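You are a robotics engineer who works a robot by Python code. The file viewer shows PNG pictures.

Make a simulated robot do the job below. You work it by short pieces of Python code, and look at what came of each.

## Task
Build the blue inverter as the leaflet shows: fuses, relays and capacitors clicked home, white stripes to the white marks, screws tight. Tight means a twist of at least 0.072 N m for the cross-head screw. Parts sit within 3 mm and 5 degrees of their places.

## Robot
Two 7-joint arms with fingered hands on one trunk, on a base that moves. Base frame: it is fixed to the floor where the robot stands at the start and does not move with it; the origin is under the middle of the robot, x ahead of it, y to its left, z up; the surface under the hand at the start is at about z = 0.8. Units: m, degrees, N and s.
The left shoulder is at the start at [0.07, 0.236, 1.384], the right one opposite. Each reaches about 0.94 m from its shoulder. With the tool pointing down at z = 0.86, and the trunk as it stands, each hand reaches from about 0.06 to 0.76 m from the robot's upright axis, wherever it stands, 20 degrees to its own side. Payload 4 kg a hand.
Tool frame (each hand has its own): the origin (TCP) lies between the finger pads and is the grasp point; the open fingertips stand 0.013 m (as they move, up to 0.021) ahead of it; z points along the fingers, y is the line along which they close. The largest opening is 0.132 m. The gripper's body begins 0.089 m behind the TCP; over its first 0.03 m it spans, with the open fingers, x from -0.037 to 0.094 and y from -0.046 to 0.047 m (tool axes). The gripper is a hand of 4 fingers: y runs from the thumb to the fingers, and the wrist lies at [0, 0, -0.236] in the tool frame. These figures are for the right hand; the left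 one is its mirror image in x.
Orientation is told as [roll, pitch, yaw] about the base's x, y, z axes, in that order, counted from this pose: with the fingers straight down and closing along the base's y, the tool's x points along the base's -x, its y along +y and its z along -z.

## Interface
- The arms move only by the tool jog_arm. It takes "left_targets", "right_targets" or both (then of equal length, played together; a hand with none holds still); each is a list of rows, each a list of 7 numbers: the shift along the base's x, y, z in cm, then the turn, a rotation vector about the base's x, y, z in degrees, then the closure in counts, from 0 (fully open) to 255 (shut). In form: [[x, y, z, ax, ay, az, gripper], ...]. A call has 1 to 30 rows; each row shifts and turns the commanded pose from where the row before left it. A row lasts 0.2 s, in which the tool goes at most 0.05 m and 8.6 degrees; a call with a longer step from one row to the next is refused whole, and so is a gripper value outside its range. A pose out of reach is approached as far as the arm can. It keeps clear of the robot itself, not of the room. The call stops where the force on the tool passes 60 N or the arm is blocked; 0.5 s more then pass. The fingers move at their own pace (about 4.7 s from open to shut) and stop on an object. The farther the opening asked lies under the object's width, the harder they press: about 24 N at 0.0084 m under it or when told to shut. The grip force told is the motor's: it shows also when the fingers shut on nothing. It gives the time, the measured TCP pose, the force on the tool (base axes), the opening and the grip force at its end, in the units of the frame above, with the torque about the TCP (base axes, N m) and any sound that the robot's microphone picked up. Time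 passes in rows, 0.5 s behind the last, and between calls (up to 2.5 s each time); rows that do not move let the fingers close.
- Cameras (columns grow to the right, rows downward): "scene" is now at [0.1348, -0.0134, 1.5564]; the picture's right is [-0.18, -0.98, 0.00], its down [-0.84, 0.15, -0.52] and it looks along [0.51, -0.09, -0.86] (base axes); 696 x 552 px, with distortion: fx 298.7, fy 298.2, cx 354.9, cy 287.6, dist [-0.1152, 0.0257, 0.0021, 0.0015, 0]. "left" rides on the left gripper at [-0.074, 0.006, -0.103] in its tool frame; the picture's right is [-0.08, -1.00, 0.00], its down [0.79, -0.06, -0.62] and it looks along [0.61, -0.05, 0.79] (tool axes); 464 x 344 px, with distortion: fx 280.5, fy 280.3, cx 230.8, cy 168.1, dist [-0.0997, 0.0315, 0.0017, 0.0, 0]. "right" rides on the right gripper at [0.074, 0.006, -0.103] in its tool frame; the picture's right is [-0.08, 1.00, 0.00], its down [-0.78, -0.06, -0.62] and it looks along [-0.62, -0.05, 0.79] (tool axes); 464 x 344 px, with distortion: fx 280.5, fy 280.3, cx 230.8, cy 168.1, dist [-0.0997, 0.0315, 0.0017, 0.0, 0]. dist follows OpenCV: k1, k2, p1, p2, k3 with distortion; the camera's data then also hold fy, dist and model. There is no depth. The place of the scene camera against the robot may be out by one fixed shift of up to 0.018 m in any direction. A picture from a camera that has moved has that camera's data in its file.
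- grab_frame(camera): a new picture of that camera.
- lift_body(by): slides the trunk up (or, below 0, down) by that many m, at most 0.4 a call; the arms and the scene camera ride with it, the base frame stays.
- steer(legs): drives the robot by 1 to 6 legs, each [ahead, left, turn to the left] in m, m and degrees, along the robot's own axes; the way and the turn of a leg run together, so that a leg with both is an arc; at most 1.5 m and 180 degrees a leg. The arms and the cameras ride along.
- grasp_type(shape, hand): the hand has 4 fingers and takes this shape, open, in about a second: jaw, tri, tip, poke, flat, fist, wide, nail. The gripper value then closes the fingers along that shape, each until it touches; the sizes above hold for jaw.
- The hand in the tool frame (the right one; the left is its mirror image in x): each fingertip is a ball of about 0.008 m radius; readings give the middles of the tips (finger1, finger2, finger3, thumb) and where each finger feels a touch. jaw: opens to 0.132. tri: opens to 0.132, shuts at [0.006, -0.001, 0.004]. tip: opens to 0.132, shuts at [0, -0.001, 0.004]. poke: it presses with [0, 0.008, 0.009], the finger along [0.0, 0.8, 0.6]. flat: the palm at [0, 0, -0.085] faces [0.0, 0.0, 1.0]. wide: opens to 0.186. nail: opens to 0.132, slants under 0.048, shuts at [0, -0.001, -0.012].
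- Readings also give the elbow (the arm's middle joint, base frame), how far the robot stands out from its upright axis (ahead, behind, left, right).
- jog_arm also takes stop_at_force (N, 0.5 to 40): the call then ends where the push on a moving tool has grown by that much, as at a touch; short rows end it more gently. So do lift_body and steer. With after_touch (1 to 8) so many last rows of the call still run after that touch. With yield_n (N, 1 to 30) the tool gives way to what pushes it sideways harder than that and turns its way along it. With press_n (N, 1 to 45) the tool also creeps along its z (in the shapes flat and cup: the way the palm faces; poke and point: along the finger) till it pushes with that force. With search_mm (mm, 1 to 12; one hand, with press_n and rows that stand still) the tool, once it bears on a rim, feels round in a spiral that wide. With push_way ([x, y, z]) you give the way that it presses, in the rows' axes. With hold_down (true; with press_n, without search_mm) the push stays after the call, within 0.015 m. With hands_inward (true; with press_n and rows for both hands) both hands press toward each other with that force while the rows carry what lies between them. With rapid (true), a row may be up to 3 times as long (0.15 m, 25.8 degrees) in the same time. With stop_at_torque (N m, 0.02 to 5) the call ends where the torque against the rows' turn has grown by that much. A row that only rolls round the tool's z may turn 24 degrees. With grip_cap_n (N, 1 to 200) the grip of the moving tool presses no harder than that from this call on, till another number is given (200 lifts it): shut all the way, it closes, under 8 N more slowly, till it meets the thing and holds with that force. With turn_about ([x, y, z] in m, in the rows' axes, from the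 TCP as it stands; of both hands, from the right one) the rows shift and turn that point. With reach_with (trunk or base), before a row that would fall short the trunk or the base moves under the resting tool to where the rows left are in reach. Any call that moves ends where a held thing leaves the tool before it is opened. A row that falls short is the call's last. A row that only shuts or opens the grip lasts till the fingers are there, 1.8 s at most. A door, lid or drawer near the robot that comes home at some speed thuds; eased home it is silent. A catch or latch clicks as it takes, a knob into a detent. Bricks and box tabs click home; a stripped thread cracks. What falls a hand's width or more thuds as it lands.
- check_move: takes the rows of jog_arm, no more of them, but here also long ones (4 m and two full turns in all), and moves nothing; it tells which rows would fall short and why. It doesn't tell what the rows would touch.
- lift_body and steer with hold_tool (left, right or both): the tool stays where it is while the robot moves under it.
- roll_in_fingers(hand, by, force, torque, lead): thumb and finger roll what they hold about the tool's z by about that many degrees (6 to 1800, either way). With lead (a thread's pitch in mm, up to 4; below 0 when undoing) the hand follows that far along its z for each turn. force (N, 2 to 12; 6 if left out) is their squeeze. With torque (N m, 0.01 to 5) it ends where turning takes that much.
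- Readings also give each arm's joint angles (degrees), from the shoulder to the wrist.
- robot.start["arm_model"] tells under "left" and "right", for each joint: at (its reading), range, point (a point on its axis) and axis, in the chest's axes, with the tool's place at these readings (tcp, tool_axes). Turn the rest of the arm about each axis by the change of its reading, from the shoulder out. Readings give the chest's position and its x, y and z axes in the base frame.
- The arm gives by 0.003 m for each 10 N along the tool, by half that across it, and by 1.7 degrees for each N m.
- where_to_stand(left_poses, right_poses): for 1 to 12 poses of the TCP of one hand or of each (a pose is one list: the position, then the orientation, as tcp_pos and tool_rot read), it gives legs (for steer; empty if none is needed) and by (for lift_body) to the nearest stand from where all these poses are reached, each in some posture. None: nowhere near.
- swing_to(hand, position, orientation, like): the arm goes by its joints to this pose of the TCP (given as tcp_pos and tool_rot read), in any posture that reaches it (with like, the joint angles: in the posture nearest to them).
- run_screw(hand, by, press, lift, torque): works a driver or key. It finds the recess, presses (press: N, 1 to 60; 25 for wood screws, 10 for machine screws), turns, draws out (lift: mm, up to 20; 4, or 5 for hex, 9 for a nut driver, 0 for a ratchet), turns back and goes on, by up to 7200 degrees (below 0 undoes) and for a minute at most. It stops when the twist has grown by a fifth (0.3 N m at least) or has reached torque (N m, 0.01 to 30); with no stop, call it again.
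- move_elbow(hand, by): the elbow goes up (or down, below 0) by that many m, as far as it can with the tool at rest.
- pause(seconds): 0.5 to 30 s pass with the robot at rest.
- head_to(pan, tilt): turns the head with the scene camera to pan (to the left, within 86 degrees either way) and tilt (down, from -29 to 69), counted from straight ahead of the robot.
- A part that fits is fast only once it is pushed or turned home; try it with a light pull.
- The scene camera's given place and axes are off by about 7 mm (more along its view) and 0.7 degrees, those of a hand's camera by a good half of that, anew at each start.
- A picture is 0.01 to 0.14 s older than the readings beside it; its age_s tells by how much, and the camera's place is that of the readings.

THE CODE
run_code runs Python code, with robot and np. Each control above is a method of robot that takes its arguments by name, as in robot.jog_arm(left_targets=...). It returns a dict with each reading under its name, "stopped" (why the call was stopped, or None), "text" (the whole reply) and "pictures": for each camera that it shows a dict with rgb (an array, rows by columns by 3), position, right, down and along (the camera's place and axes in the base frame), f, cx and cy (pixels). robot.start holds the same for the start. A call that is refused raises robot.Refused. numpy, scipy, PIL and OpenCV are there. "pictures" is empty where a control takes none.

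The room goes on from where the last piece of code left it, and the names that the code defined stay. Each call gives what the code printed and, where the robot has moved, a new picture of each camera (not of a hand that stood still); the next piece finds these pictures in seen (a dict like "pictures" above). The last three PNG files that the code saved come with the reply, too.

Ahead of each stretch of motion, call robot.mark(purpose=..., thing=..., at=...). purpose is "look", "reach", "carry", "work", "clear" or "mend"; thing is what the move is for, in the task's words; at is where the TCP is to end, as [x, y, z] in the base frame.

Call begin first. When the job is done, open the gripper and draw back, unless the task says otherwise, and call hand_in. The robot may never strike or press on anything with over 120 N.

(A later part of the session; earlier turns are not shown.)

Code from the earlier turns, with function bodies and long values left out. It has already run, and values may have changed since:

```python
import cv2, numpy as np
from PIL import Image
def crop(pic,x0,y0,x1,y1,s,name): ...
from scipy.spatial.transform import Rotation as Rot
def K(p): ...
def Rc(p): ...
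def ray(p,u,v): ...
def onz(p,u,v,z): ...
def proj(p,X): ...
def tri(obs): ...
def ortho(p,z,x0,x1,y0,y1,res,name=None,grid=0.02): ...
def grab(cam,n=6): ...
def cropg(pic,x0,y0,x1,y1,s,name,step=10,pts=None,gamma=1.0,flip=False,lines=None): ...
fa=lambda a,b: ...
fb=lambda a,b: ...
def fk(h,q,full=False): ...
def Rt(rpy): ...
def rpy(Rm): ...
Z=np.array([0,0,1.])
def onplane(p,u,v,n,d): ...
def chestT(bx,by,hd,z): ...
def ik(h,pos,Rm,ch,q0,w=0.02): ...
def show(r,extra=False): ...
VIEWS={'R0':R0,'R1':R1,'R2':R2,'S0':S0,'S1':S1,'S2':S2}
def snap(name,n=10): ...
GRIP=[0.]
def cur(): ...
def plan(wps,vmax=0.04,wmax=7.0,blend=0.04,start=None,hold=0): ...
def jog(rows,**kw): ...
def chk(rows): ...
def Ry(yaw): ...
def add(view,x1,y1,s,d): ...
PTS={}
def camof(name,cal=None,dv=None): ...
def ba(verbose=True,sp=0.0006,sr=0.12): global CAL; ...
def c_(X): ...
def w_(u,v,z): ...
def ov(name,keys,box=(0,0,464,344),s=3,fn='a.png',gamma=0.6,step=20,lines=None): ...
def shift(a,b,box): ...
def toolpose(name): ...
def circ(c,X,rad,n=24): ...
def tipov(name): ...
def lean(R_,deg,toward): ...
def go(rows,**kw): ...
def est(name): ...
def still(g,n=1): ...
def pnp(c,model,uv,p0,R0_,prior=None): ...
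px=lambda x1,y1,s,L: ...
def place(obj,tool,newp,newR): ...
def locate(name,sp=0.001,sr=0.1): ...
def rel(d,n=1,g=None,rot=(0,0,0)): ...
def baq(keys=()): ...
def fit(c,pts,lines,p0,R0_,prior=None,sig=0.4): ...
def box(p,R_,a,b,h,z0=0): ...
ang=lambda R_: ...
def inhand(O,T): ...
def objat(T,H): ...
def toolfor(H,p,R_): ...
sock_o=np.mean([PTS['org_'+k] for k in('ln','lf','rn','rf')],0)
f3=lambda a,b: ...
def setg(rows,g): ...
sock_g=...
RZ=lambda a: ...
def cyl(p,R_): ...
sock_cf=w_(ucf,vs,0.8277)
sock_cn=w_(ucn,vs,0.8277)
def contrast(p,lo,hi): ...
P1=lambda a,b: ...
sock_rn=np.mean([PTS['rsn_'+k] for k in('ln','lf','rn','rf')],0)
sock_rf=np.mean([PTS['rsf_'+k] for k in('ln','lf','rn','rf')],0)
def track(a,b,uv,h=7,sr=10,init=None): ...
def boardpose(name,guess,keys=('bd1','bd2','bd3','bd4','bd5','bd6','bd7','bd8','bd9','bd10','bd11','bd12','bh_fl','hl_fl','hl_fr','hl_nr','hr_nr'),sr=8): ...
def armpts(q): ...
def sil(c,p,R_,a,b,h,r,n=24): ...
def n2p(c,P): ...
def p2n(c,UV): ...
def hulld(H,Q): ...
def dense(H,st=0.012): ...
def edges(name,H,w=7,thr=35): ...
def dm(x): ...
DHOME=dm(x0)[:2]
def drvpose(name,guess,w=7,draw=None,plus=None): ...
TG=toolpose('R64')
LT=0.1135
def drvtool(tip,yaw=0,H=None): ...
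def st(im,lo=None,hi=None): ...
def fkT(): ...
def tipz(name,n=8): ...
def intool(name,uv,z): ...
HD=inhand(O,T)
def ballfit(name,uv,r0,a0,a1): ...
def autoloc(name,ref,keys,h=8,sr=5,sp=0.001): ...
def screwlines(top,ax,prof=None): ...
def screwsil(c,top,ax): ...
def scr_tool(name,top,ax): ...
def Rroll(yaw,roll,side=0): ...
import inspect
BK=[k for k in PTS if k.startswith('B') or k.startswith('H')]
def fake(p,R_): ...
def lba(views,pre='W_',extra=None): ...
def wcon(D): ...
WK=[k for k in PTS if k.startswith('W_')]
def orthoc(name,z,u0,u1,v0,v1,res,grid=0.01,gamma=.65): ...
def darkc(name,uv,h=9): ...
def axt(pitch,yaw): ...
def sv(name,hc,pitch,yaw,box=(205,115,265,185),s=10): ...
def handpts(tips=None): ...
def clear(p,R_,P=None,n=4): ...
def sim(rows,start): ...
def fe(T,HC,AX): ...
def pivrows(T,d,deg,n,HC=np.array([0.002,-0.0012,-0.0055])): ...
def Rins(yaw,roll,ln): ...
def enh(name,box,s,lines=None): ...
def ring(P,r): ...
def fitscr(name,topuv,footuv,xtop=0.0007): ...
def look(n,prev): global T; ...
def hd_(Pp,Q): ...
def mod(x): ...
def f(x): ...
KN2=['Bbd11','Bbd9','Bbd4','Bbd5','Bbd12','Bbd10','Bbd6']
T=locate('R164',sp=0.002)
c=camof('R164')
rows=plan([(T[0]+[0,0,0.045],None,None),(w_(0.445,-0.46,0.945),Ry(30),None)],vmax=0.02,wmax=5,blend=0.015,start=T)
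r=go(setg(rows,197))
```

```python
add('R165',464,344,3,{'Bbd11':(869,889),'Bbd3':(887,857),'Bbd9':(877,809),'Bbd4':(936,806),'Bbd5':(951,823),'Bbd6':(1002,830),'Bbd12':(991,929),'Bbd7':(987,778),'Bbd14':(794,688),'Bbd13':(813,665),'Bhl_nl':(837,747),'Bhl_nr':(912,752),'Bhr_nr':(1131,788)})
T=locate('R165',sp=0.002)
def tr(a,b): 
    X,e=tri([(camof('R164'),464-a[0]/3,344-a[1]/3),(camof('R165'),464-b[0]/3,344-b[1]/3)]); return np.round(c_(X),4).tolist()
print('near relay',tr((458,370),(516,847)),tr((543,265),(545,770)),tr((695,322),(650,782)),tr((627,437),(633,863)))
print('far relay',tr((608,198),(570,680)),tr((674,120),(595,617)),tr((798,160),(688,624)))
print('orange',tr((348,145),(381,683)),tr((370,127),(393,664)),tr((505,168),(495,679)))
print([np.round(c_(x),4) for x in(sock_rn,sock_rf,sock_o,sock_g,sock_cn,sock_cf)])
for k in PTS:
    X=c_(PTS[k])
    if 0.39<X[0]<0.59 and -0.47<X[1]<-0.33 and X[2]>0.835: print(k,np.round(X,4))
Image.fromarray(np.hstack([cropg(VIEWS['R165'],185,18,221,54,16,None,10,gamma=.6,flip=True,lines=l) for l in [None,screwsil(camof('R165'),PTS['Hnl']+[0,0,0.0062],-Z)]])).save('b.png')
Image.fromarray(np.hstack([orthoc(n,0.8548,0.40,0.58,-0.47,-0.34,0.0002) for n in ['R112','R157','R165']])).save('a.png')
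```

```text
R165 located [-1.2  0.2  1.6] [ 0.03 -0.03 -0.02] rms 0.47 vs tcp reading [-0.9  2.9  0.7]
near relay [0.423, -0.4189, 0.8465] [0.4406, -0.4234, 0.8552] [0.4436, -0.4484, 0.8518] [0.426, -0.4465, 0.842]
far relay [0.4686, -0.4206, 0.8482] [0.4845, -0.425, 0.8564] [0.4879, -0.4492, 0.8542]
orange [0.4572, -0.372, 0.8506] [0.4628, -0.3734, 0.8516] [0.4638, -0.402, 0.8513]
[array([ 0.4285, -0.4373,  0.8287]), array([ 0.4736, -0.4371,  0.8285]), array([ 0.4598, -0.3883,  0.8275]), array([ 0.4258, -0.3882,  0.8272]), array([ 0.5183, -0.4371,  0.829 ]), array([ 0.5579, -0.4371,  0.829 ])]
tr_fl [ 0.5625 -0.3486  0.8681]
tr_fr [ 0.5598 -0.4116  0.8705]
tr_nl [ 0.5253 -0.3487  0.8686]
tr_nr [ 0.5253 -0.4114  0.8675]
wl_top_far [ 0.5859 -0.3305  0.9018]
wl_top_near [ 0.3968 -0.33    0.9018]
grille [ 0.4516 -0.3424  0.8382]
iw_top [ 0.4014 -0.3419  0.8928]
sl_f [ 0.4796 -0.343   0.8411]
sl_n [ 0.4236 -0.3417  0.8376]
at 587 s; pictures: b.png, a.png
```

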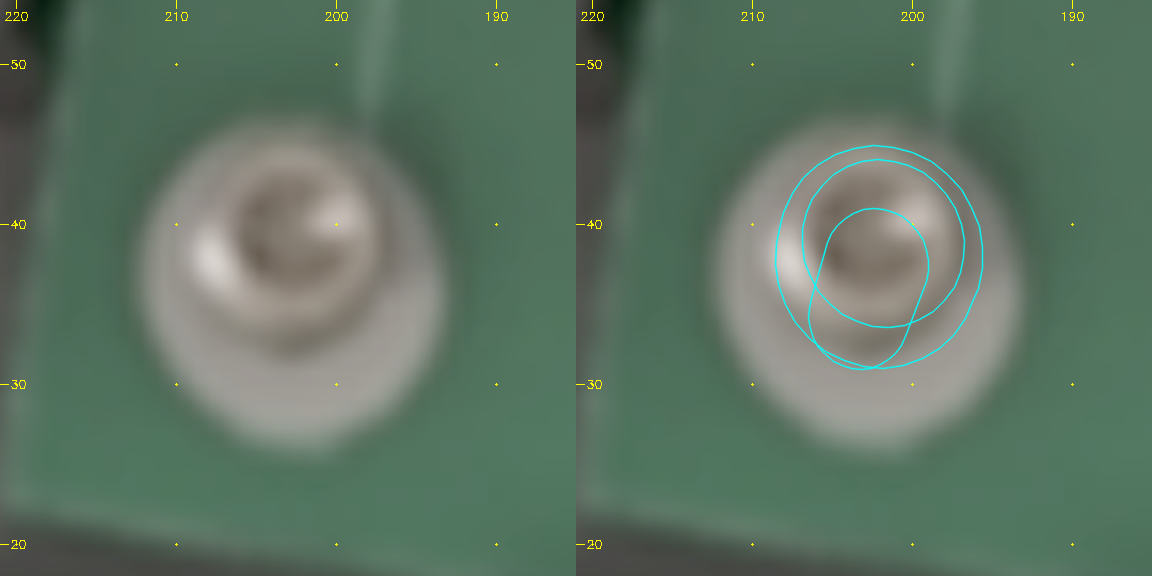

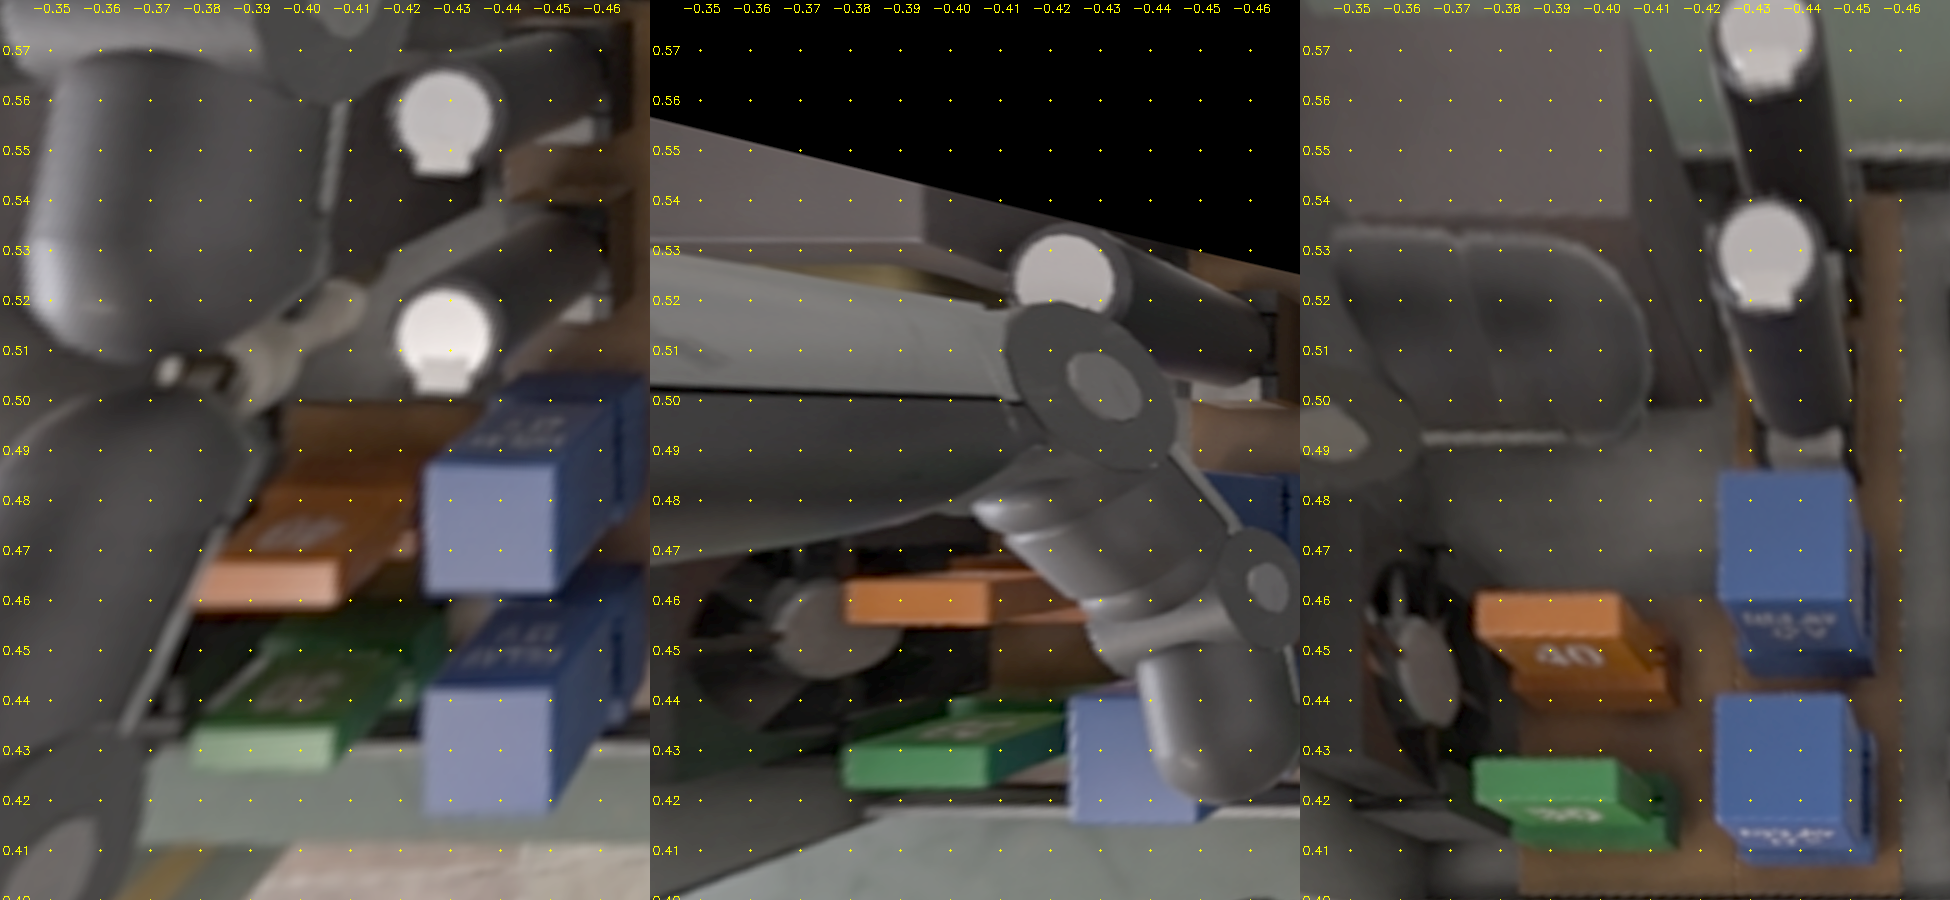

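```python
robot.mark(purpose='reach',thing='electric screwdriver',at=[float(x) for x in TG[0]])
r=robot.lift_body(by=0.14); show(r)
r=robot.grasp_type(shape='jaw',hand='right'); show(r); GRIP[0]=0
rows=plan([(w_(0.72,-0.06,1.0),TG[1],143),(w_(0.785,-0.0226,0.978),TG[1],143)],vmax=0.04,wmax=7,blend=0.04)
r=go(rows,grip_cap_n=200)
snap('R166'); D=drvpose('R166',DHOME,draw='a.png')
```

```text
t 589.7 stop None | tcp [0.5516, -0.3249, 1.0849] [0.0, 0.1, 30.1] F [0.1, -0.4, -0.6] T [-0.03, 0.01, -0.01] open 0.03 gf 0.1
   q [-6.3, 146.5, -101.4, 111.3, 15.4, 36.0, 14.3] elbow [0.4464, -0.1097, 1.5867] v -0.219 chest [0.0587, 0.1453, 1.3125]
   >> stops so far: 1
t 590.6 stop None | tcp [0.5513, -0.3249, 1.0853] [0.0, 0.1, 30.1] F [0.1, 0.2, 0.1] T [0.0, -0.01, 0.0] open 0.1303 gf 0.1
   q [-6.3, 146.6, -101.4, 111.3, 15.4, 36.0, 14.3] elbow [0.4429, -0.1108, 1.5827] v -0.220 chest [0.0584, 0.1454, 1.3126]
   >> stops so far: 1
NOT MOVED: right hand would fall short: row 4, 5, 6, 7, 8, 9, 10, 11, 12, 13, 14, 15, 16, 17 (row 4: joint 1, 2 at its end (1 is at the shoulder); short by 0.018 m and 1.0 degrees; another posture of the arm reaches the last pose; with reach_with the robot looks for a place from which the rows are in reach)
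right fingertips at the last pose, as now bent (base frame): [[0.721, 0.254, 0.972], [0.744, 0.258, 0.972], [0.765, 0.266, 0.972], [0.781, 0.118, 0.971]]
Traceback (most recent call last):
  File "code242", line 6, in <module>
    snap('R166'); D=drvpose('R166',DHOME,draw='a.png')
                    ~~~~~~~^^^^^^^^^^^^^^^^^^^^^^^^^^^
  File "code110", line 4, in drvpose
    Q=p2n(c,edges(name,sil(c,*m(x),*DIM),w=w if it==0 else 4,thr=22))
  File "code108", line 15, in p2n
    D=np.array([ray(c,*uv) for uv in UV])@Rc(c); return D[:,:2]/D[:,2:]
      ~~~~~~~~~~~~~~~~~~~~~~~~~~~~~~~~~~~^~~~~~
ValueError: matmul: Input operand 1 has a mismatch in its core dimension 0, with gufunc signature (n?,k),(k,m?)->(n?,m?) (size 3 is different from 0)
at 591 s; pictures: scene, right, left
```

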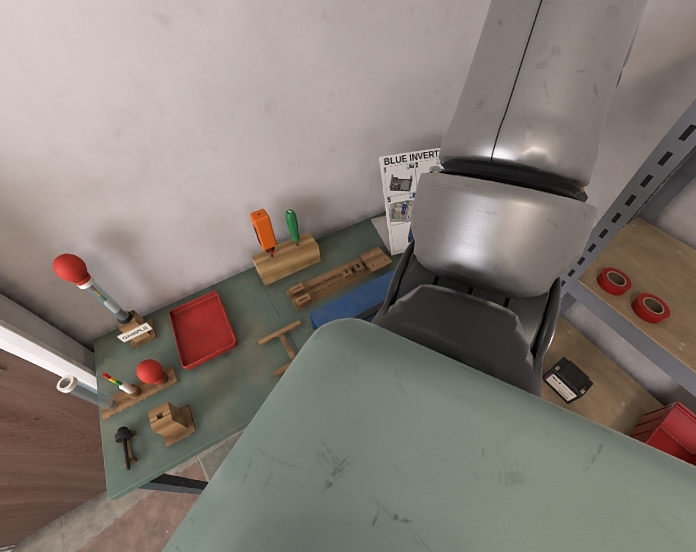

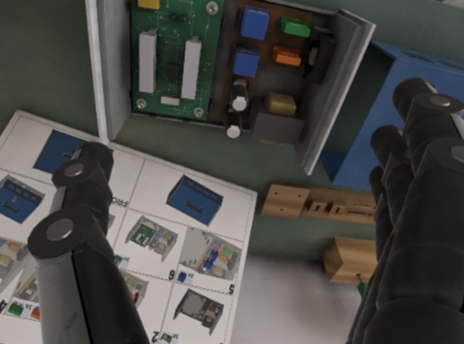

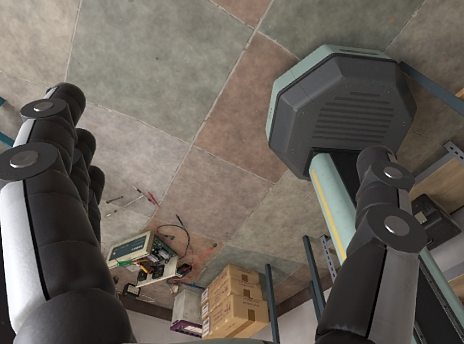

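```python
for wp in [(0.60,-0.42,0.97),(0.66,-0.40,0.98),(0.56,-0.45,0.96)]:
    rows=plan([(w_(*wp),Ry(24),60),(w_(0.73,-0.05,0.98),TG[1],143),(w_(0.785,-0.0226,0.976),TG[1],143)],vmax=0.04,wmax=7,blend=0.06); print(wp); chk(rows)
```

```text
(0.6, -0.42, 0.97)
19 rows: every row is in reach
right fingertips at the last pose, as now bent (base frame): [[0.721, 0.254, 0.97], [0.744, 0.257, 0.97], [0.766, 0.266, 0.97], [0.781, 0.118, 0.969]]
(0.66, -0.4, 0.98)
19 rows: every row is in reach
right fingertips at the last pose, as now bent (base frame): [[0.721, 0.254, 0.969], [0.744, 0.257, 0.97], [0.765, 0.266, 0.97], [0.781, 0.118, 0.969]]
(0.56, -0.45, 0.96)
19 rows: every row is in reach
right fingertips at the last pose, as now bent (base frame): [[0.721, 0.254, 0.969], [0.744, 0.257, 0.97], [0.765, 0.266, 0.97], [0.781, 0.118, 0.969]]
at 591 s; pictures: scene
```

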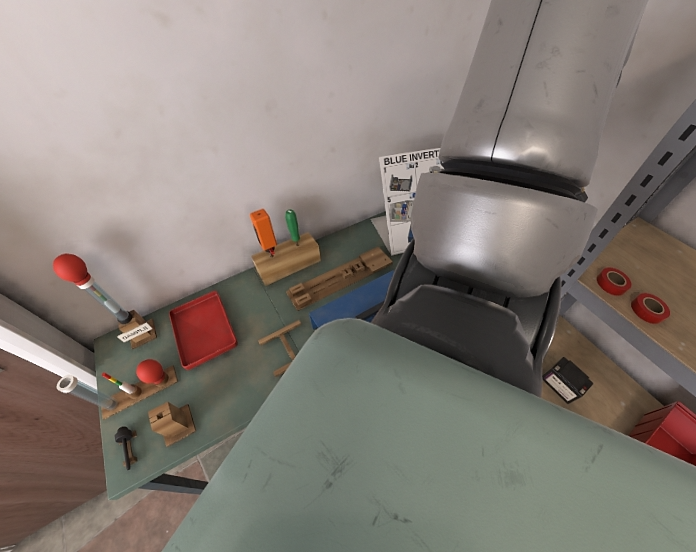

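```python
rows=plan([(w_(0.60,-0.42,0.97),Ry(24),60),(w_(0.73,-0.05,0.98),TG[1],143),(w_(0.782,-0.0226,0.98),TG[1],143)],vmax=0.04,wmax=7,blend=0.06)
r=go(rows,grip_cap_n=200)
snap('R167'); D=drvpose('R167',DHOME,draw='a.png')
```

```text
t 595.1 stop None | tcp [0.7596, 0.1894, 0.9797] [0.3, -0.7, 14.8] F [0.4, 0.2, -0.6] T [0.02, -0.02, 0.01] open 0.0576 gf 0.0
   q [-47.7, 135.5, 12.3, 94.2, -42.6, 25.0, 70.7] elbow [0.5874, 0.004, 1.4578] v -0.145 chest [0.0602, 0.1465, 1.3108]
   >> right joints allow a turn about the tool's z of: [110.0, -250.0]
   >> stops so far: 1
R167 n 130 med 0.17 bottom [ 0.8553 -0.0227  0.9183] [-0.06 -0.44 -0.5 ] | in hand [-72.2  -2.5  61.8] [ 0.35  0.22 -0.21]
at 595 s; pictures: scene, right, a.png
```

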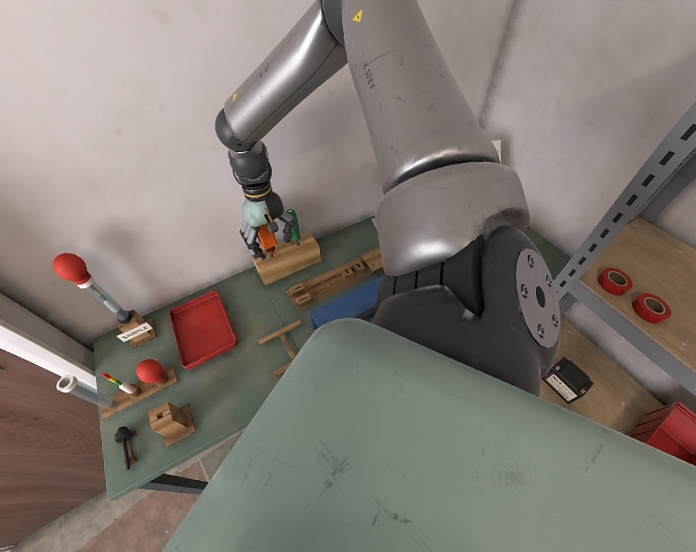

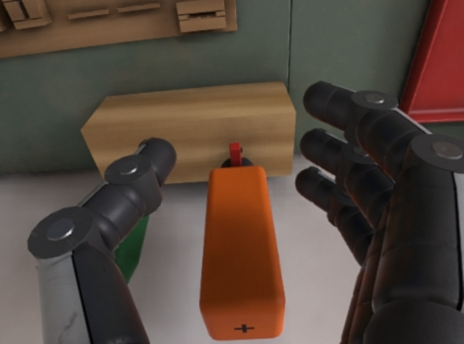

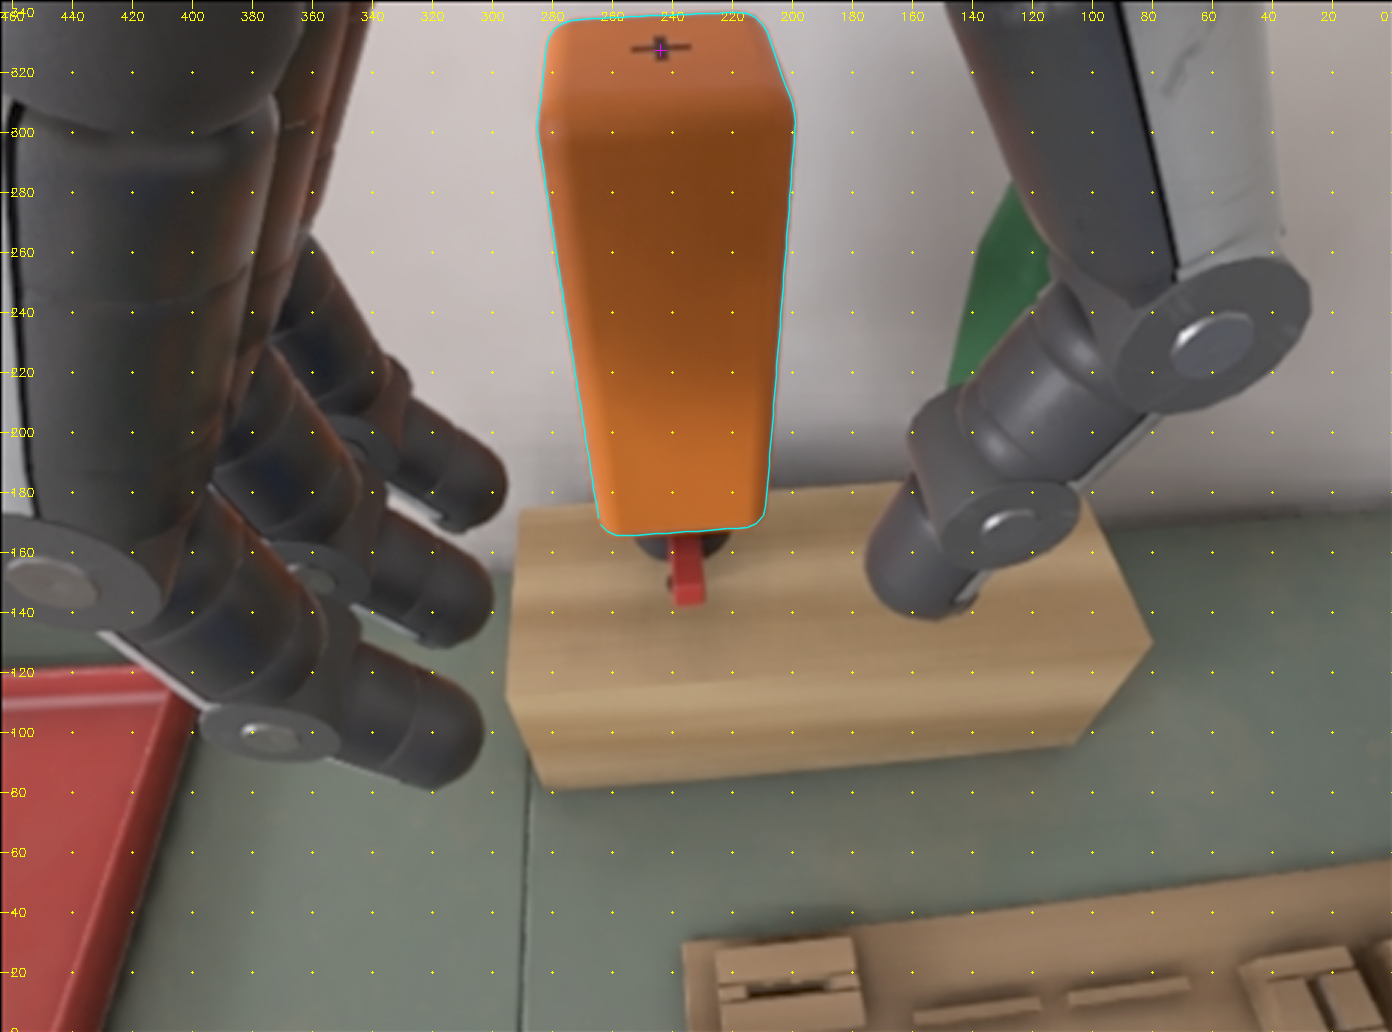

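```python
T=toolpose('R167'); d=T[1]@np.array([-0.0717,-0.0017,0.0204])
p0,R0_=cur(); r=go(plan([(p0+d,R0_,None)],vmax=0.02))
if not r['stopped']: r=jog(still(255,1)+still(255,2),grip_cap_n=200)
snap('R168'); D1=drvpose('R168',D,draw='a.png'); PG=cur()
```

```text
t 597.3 stop None | tcp [0.8315, 0.2043, 0.9602] [0.3, -0.6, 14.9] F [0.1, 0.3, -0.2] T [-0.02, -0.01, 0.02] open 0.0576 gf 0.2
   q [-60.3, 140.7, 14.2, 74.2, -38.4, 34.7, 66.4] elbow [0.5995, 0.0548, 1.4213] v -0.099 chest [0.0607, 0.1469, 1.3108]
   >> right joints allow a turn about the tool's z of: [110.0, -240.0]
   >> stops so far: 1
t 599.6 stop None | tcp [0.8315, 0.2043, 0.9599] [0.6, -0.6, 15.0] F [0.3, 0.5, 0.1] T [0.07, -0.01, 0.01] open 0.0354 gf 24.1
   q [-60.3, 140.6, 14.2, 74.3, -38.3, 34.7, 66.4] elbow [0.604, 0.05, 1.42] v -0.105 chest [0.0604, 0.147, 1.3104]
   >> right_mean force: [-0.09, 0.38, 0.25]
   >> right_touch: [[0.0197, 0.0199, 0.0051], [0.0001, 0.022, 0.0047], [-0.0186, 0.0208, 0.0045], [-0.0006, -0.02, 0.0027]]
   >> right joints allow a turn about the tool's z of: [110.0, -240.0]
   >> stops so far: 1
R168 n 149 med 0.40 bottom [ 0.8558 -0.0227  0.9194] [ 0.28 -0.85 -0.05] | in hand [-0.3  0.9 40.1] [ 0.14 -0.22 -0.47]
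at 600 s; pictures: scene, right, a.png
```

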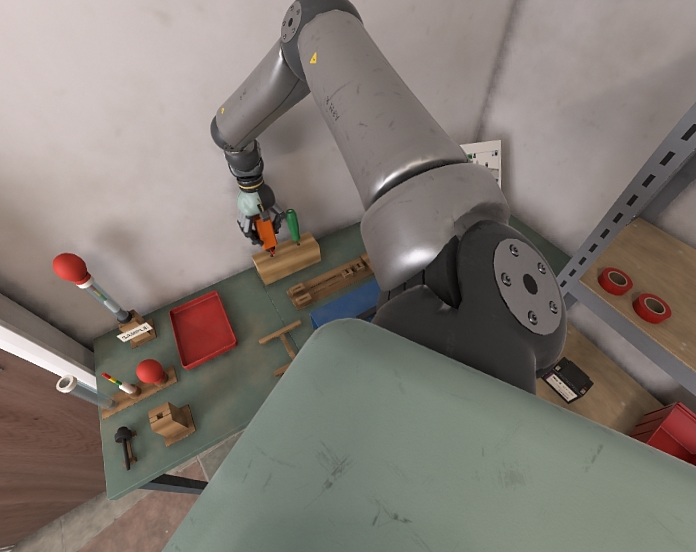

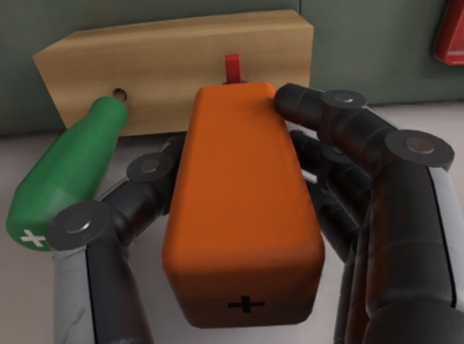

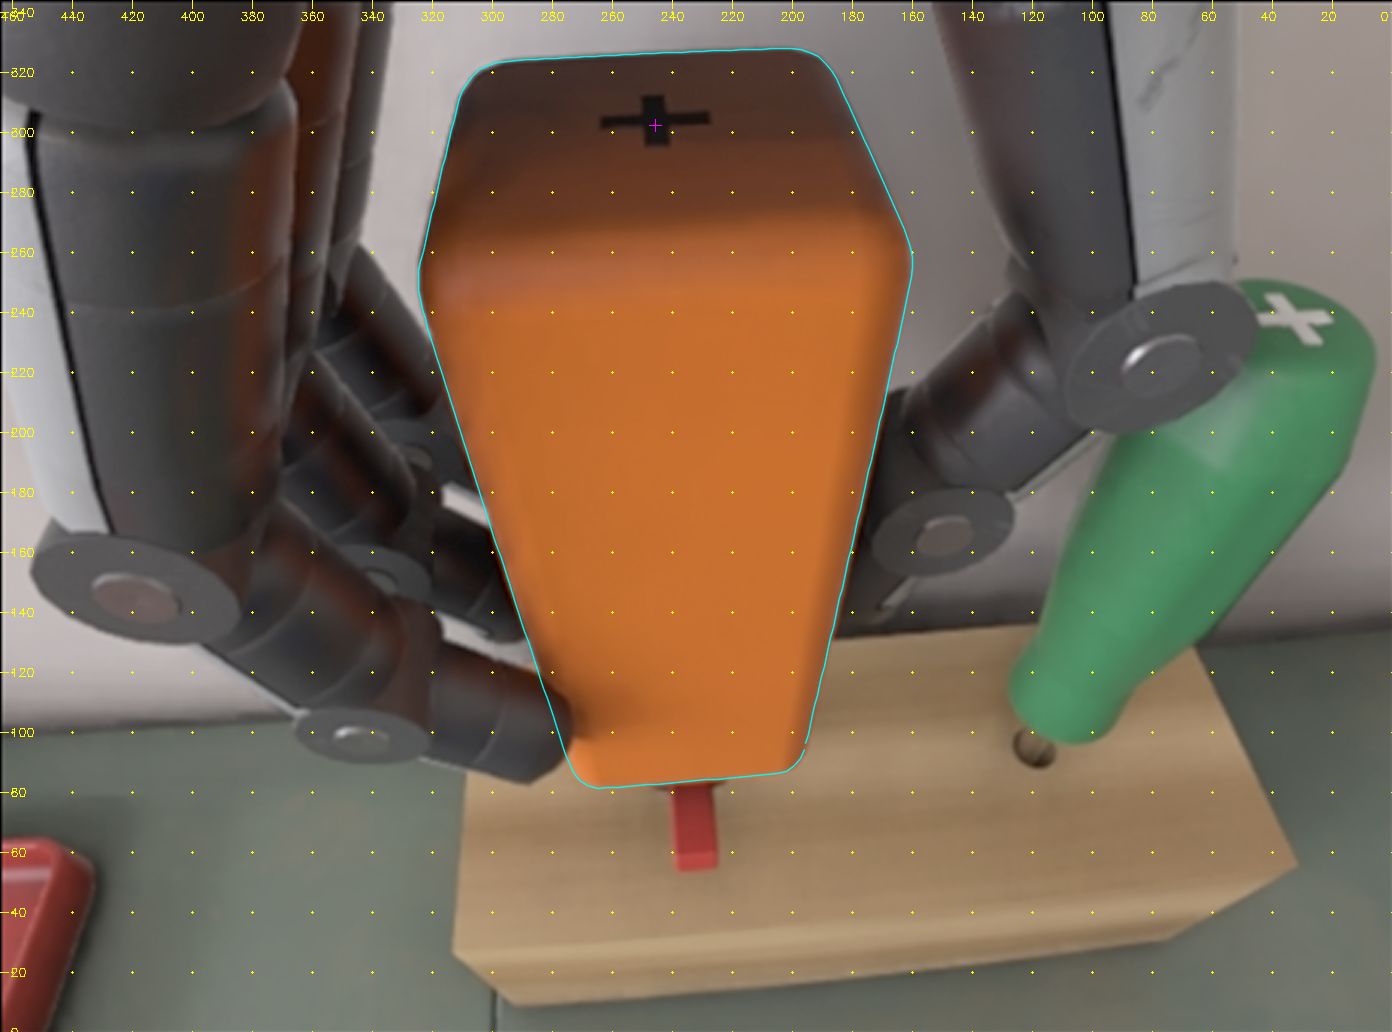

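```python
robot.mark(purpose='carry',thing='electric screwdriver to the far left screw',at=[float(x) for x in PTS['Hfl']+[0,0,0.165]])
p0,R0_=cur(); Rd=Ry(15.5)
rows=plan([(p0+[0,0,0.09],None,None),(w_(0.765,-0.04,1.055),None,None),(w_(0.68,-0.40,1.045),Rd,None),(w_(0.585,-0.4857,1.03),Rd,None),(PTS['Hfl']+[0,0,0.182],Rd,None)],vmax=0.03,wmax=6,blend=0.012)
print(len(rows)); r=go(rows)
snap('R169'); T=est('R169'); D2=drvpose('R169',objat(inhand(D1,toolpose('R168')),T),draw='b.png'); ov('R169',BK,s=3,fn='a.png')
print([ (n,np.round(c_(VIEWS[n]['tcp']),3).tolist()) for n in VIEWS if n[1:].isdigit() and 57<=int(n[1:])<=84])
```

```text
26
t 605.8 stop None | tcp [0.667, -0.3183, 1.0075] [-0.2, -0.1, 15.4] F [0.3, 0.2, -2.8] T [-0.01, -0.01, -0.04] open 0.0354 gf 24.0
   q [25.3, 127.9, -82.8, 92.3, -37.0, 31.6, 12.9] elbow [0.4243, -0.2364, 1.4853] v -0.336 chest [0.0591, 0.1451, 1.3125]
   >> right_touch: [[0.0188, 0.0201, 0.0042], [0.0002, 0.0225, 0.0054], [-0.0195, 0.0212, 0.0052], [0.0003, -0.0195, 0.0031]]
   >> right joints allow a turn about the tool's z of: [180.0, -240.0]
   >> stops so far: 1
Traceback (most recent call last):
  File "code246", line 5, in <module>
    snap('R169'); T=est('R169'); D2=drvpose('R169',objat(inhand(D1,toolpose('R168')),T),draw='b.png'); ov('R169',BK,s=3,fn='a.png')
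                                    ~~~~~~~^^^^^^^^^^^^^^^^^^^^^^^^^^^^^^^^^^^^^^^^^^^^^^^^^^^^^^^^^^
  File "code110", line 4, in drvpose
    Q=p2n(c,edges(name,sil(c,*m(x),*DIM),w=w if it==0 else 4,thr=22))
  File "code108", line 15, in p2n
    D=np.array([ray(c,*uv) for uv in UV])@Rc(c); return D[:,:2]/D[:,2:]
      ~~~~~~~~~~~~~~~~~~~~~~~~~~~~~~~~~~~^~~~~~
ValueError: matmul: Input operand 1 has a mismatch in its core dimension 0, with gufunc signature (n?,k),(k,m?)->(n?,m?) (size 3 is different from 0)
at 606 s; pictures: scene, right
```

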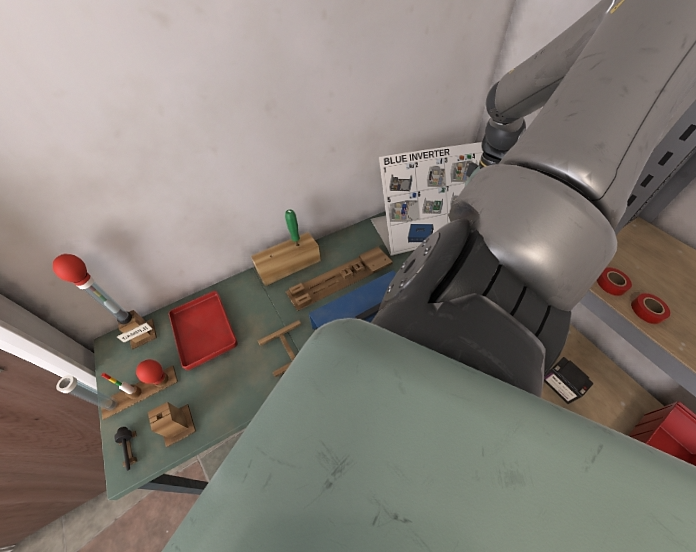

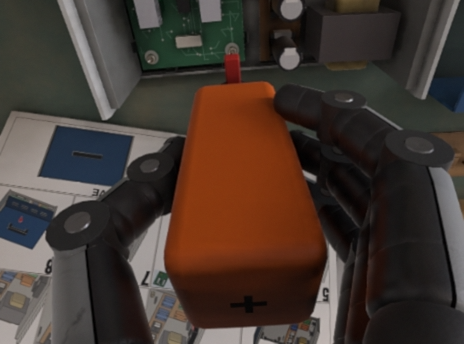

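```python
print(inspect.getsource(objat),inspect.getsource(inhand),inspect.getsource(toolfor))
H1=inhand(D1,toolpose('R168')); T=toolpose('R169'); D2=drvpose('R169',(T[0]+T[1]@H1[0],T[1]@H1[1]),draw='b.png'); ov('R169',BK+WK,(90,0,380,130),5,fn='a.png')
print([ (n,np.round(c_(VIEWS[n]['tcp']),3).tolist()) for n in VIEWS if n[1:].isdigit() and 57<=int(n[1:])<=84])
```

```text
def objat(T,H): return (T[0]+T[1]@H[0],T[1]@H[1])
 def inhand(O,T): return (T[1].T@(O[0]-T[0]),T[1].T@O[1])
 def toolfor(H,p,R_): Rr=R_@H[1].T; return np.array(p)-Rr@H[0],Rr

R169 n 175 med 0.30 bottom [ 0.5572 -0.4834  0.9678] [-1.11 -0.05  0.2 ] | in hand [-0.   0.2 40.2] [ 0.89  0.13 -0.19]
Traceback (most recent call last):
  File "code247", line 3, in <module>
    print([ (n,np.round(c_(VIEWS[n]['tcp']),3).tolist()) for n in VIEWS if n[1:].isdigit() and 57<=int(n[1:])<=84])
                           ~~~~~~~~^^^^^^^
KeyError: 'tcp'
at 606 s; pictures: b.png, a.png
```

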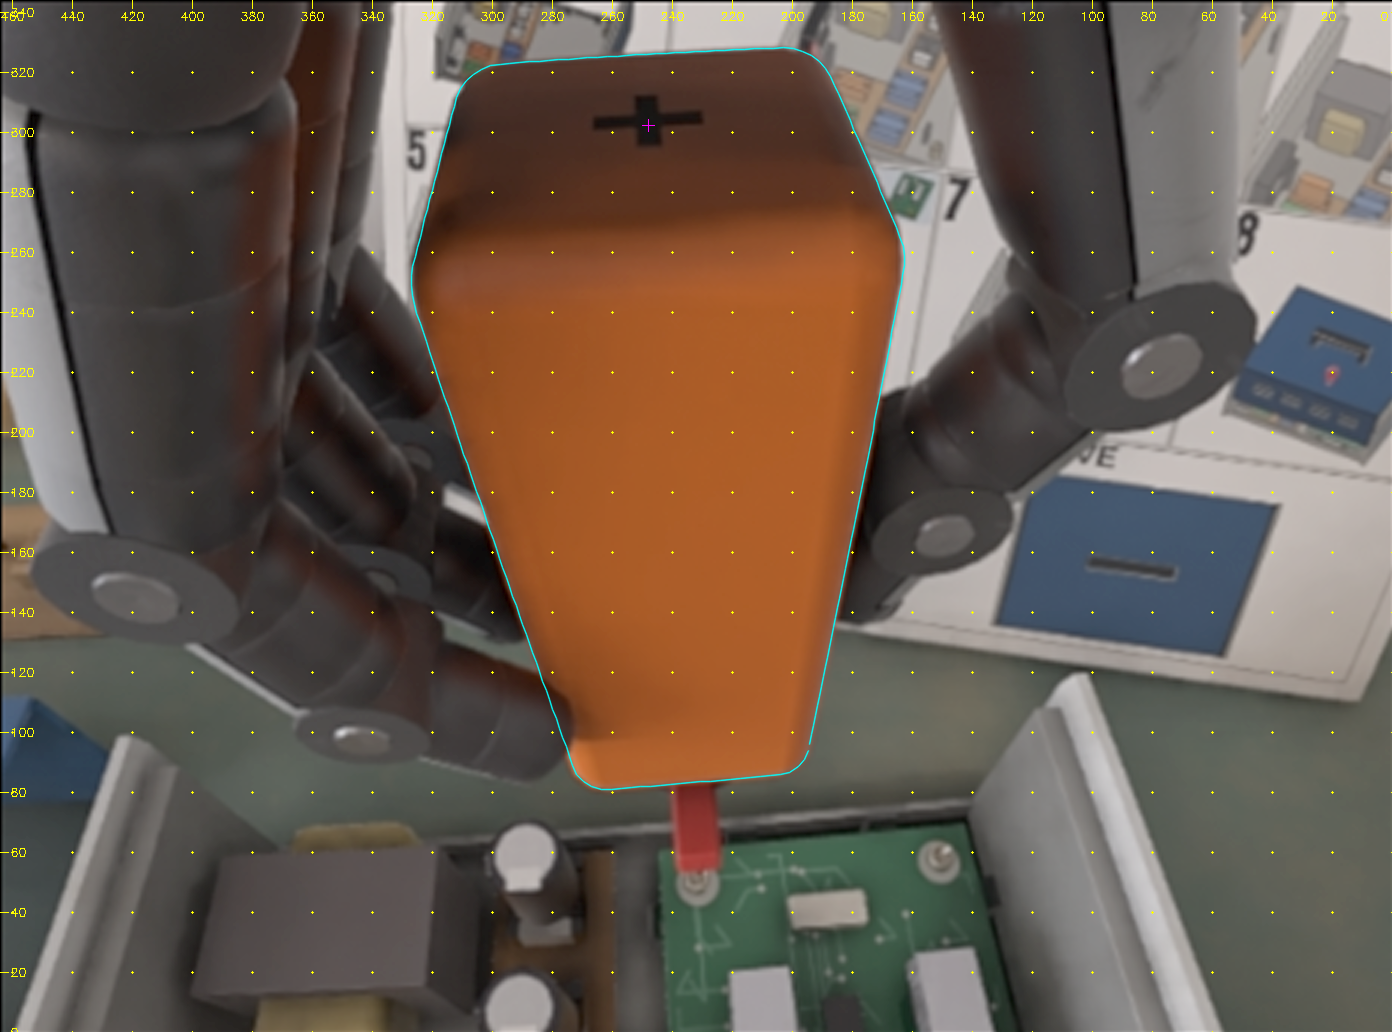

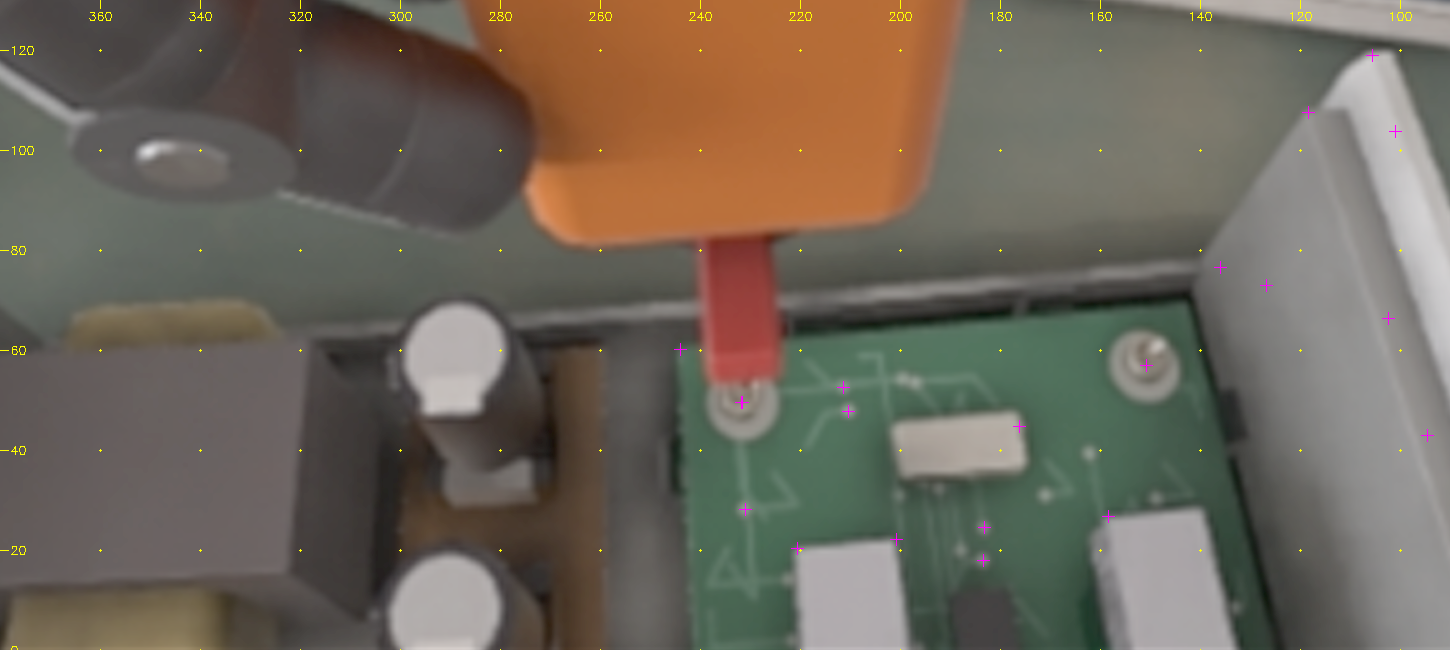

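```python
add('R169',380,130,5,{'Hfl':(743,403),'Hfr':(1145,366),'Bq0':(745,509),'Bq1':(848,411),'Bq2':(843,387),'Bq3':(984,528),'Bq4':(984,560),'Bhl_fl':(795,546),'Bhl_fr':(897,537)})
T=locate('R169'); H2=inhand(drvpose('R169',objat(T,H1)),T)
tipof=lambda H:H[0]+H[1]@[0,0,-LT]
print(tipof(HD),tipof(H2)); TIP2=tipof(H2)+[-0.0008,0.0003,0]
tip=T[0]+T[1]@TIP2; d=PTS['Hfl']+[0,0,0.0062+0.006]-tip; print(np.round(c_(tip),4),c_(d))
# stand the driver itself upright
Rn=Rot.from_rotvec(np.cross((T[1]@H2[1])[:,2],Z)*0.5).as_matrix()@T[1]; print(np.degrees(Rot.from_matrix(Rn@T[1].T).as_rotvec()))
r=go(plan([(tip+d-Rn@TIP2,Rn,None)],vmax=0.005,start=T),stop_at_force=4)
snap('R170'); KD=['Hfr','Bq0','Bq1','Bq3','Bq4','Bhl_fl','Bhl_fr']; T=autoloc('R170','R169',KD,h=6); tip=T[0]+T[1]@TIP2; print(np.round(c_(tip-PTS['Hfl']),4))
ov('R170',BK+WK,(90,0,380,130),5,fn='a.png')
```

```text
R169 located [-0.2 -0.   0.2] [ 0.01 -0.03  0.01] rms 0.19 vs tcp reading [-1.2  1.2  0.7]
R169 n 175 med 0.30 bottom [ 0.5571 -0.4834  0.968 ] [-1.12 -0.08  0.21] | in hand [-0.   0.2 40.2] [ 0.89  0.13 -0.19]
[-0.0012 -0.0013  0.1549] [ 0.0002 -0.0015  0.1537]
[ 0.558  -0.4853  0.8545] [ 0.001  -0.0004 -0.0155]
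[ 0.5267  0.1901 -0.    ]
t 607.1 stop None | tcp [0.6673, -0.3217, 0.9935] [0.3, -0.3, 15.4] F [0.5, -0.5, -4.1] T [0.03, 0.0, 0.01] open 0.0354 gf 23.7
   q [25.9, 126.0, -84.2, 91.0, -35.9, 31.3, 12.8] elbow [0.433, -0.2364, 1.471] v -0.339 chest [0.059, 0.1449, 1.3125]
   >> right_touch: [[0.0187, 0.0201, 0.0048], [0.0005, 0.0209, 0.0051], [-0.0195, 0.0211, 0.0054], [0.0001, -0.0194, 0.0032]]
   >> right joints allow a turn about the tool's z of: [180.0, -240.0]
   >> stops so far: 1
skip Hfr 0.87
R170 located [ 0.8  0.8 -0.1] [ 0.04 -0.05  0.02] rms 0.20 vs tcp reading [-0.   3.1 -0.3]
[0.0003 0.0001 0.0127]
at 607 s; pictures: scene, right, a.png
```

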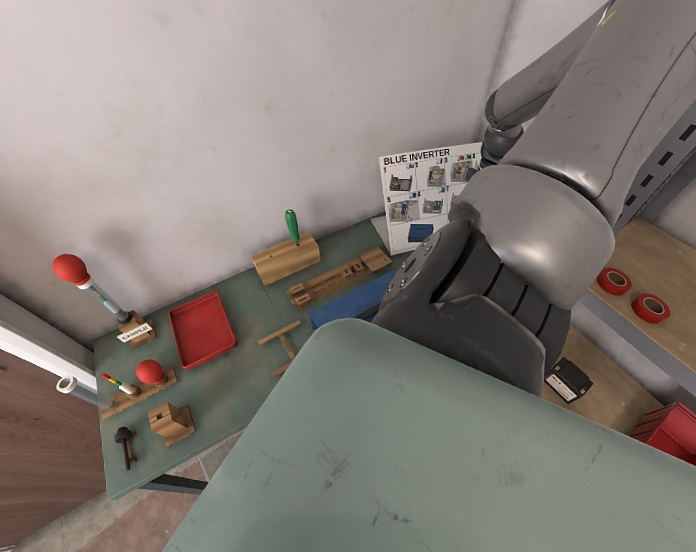

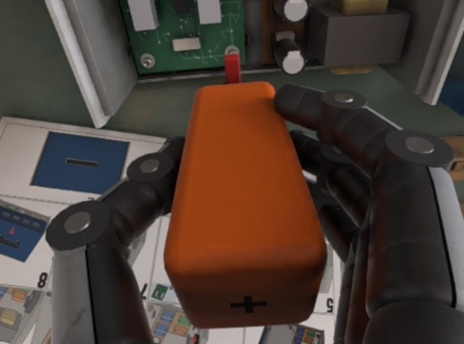

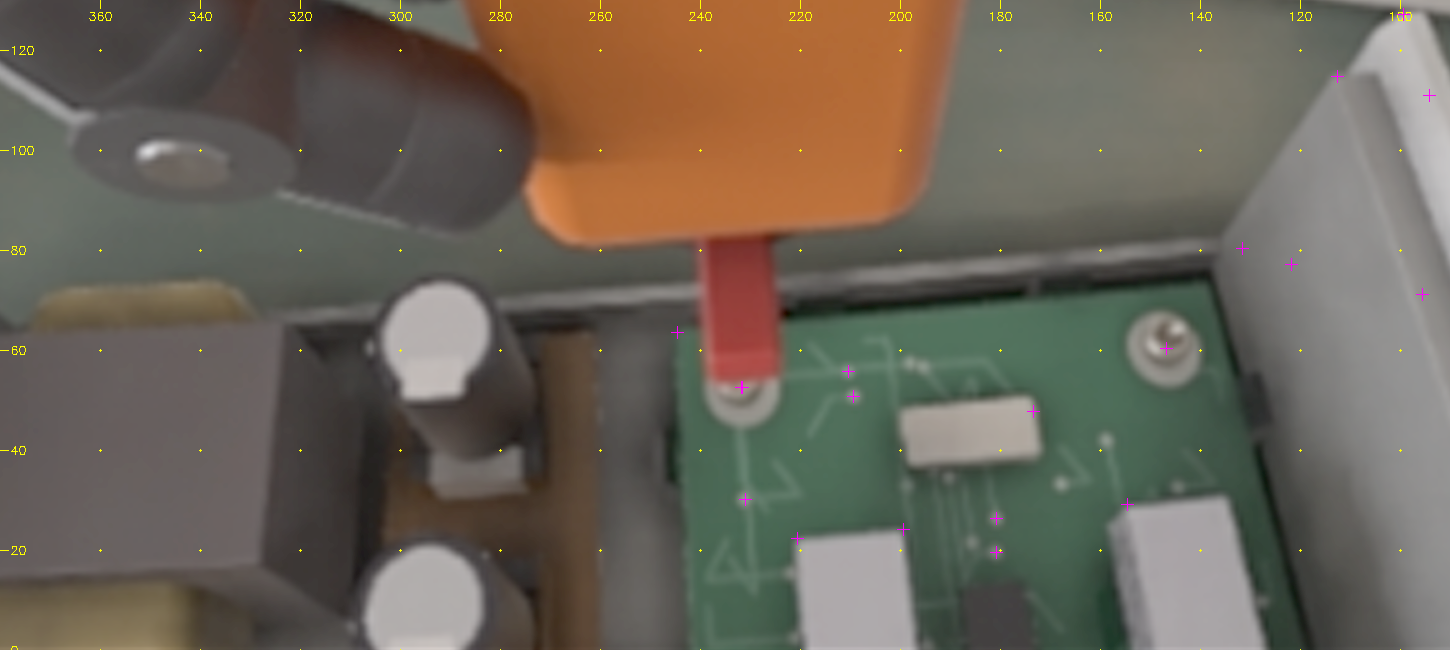

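```python
TIP2=np.array([0.0003,-0.0012,0.1537])
robot.mark(purpose='work',thing='far left screw: tighten',at=[float(x) for x in cur()[0]-[0,0,0.005]])
r=robot.run_screw(hand='right',by=2400,press=12,lift=6,torque=0.11); show(r)
snap('R171'); ov('R171',BK+WK,s=3,fn='a.png')
```

```text
t 628.6 stop the twist has grown | tcp [0.6684, -0.325, 0.9796] [1.8, -0.1, 18.0] F [0.0, -0.3, -5.7] T [0.04, 0.0, 0.29] open 0.0358 gf 24.1
   q [25.8, 123.8, -86.0, 88.4, -34.1, 33.2, 10.1] elbow [0.4388, -0.2391, 1.4637] v -0.343 chest [0.0593, 0.1448, 1.3125]
   >> right_touch: [[0.0187, 0.0222, 0.0053], [0.0001, 0.0224, 0.0046], [-0.0193, 0.021, 0.0047], [-0.0007, -0.02, 0.0031]]
   >> heard: click
   >> stops so far: 1
   >> turned: 0.0
   >> stopped: the twist has grown
at 629 s; pictures: scene, right, a.png
```

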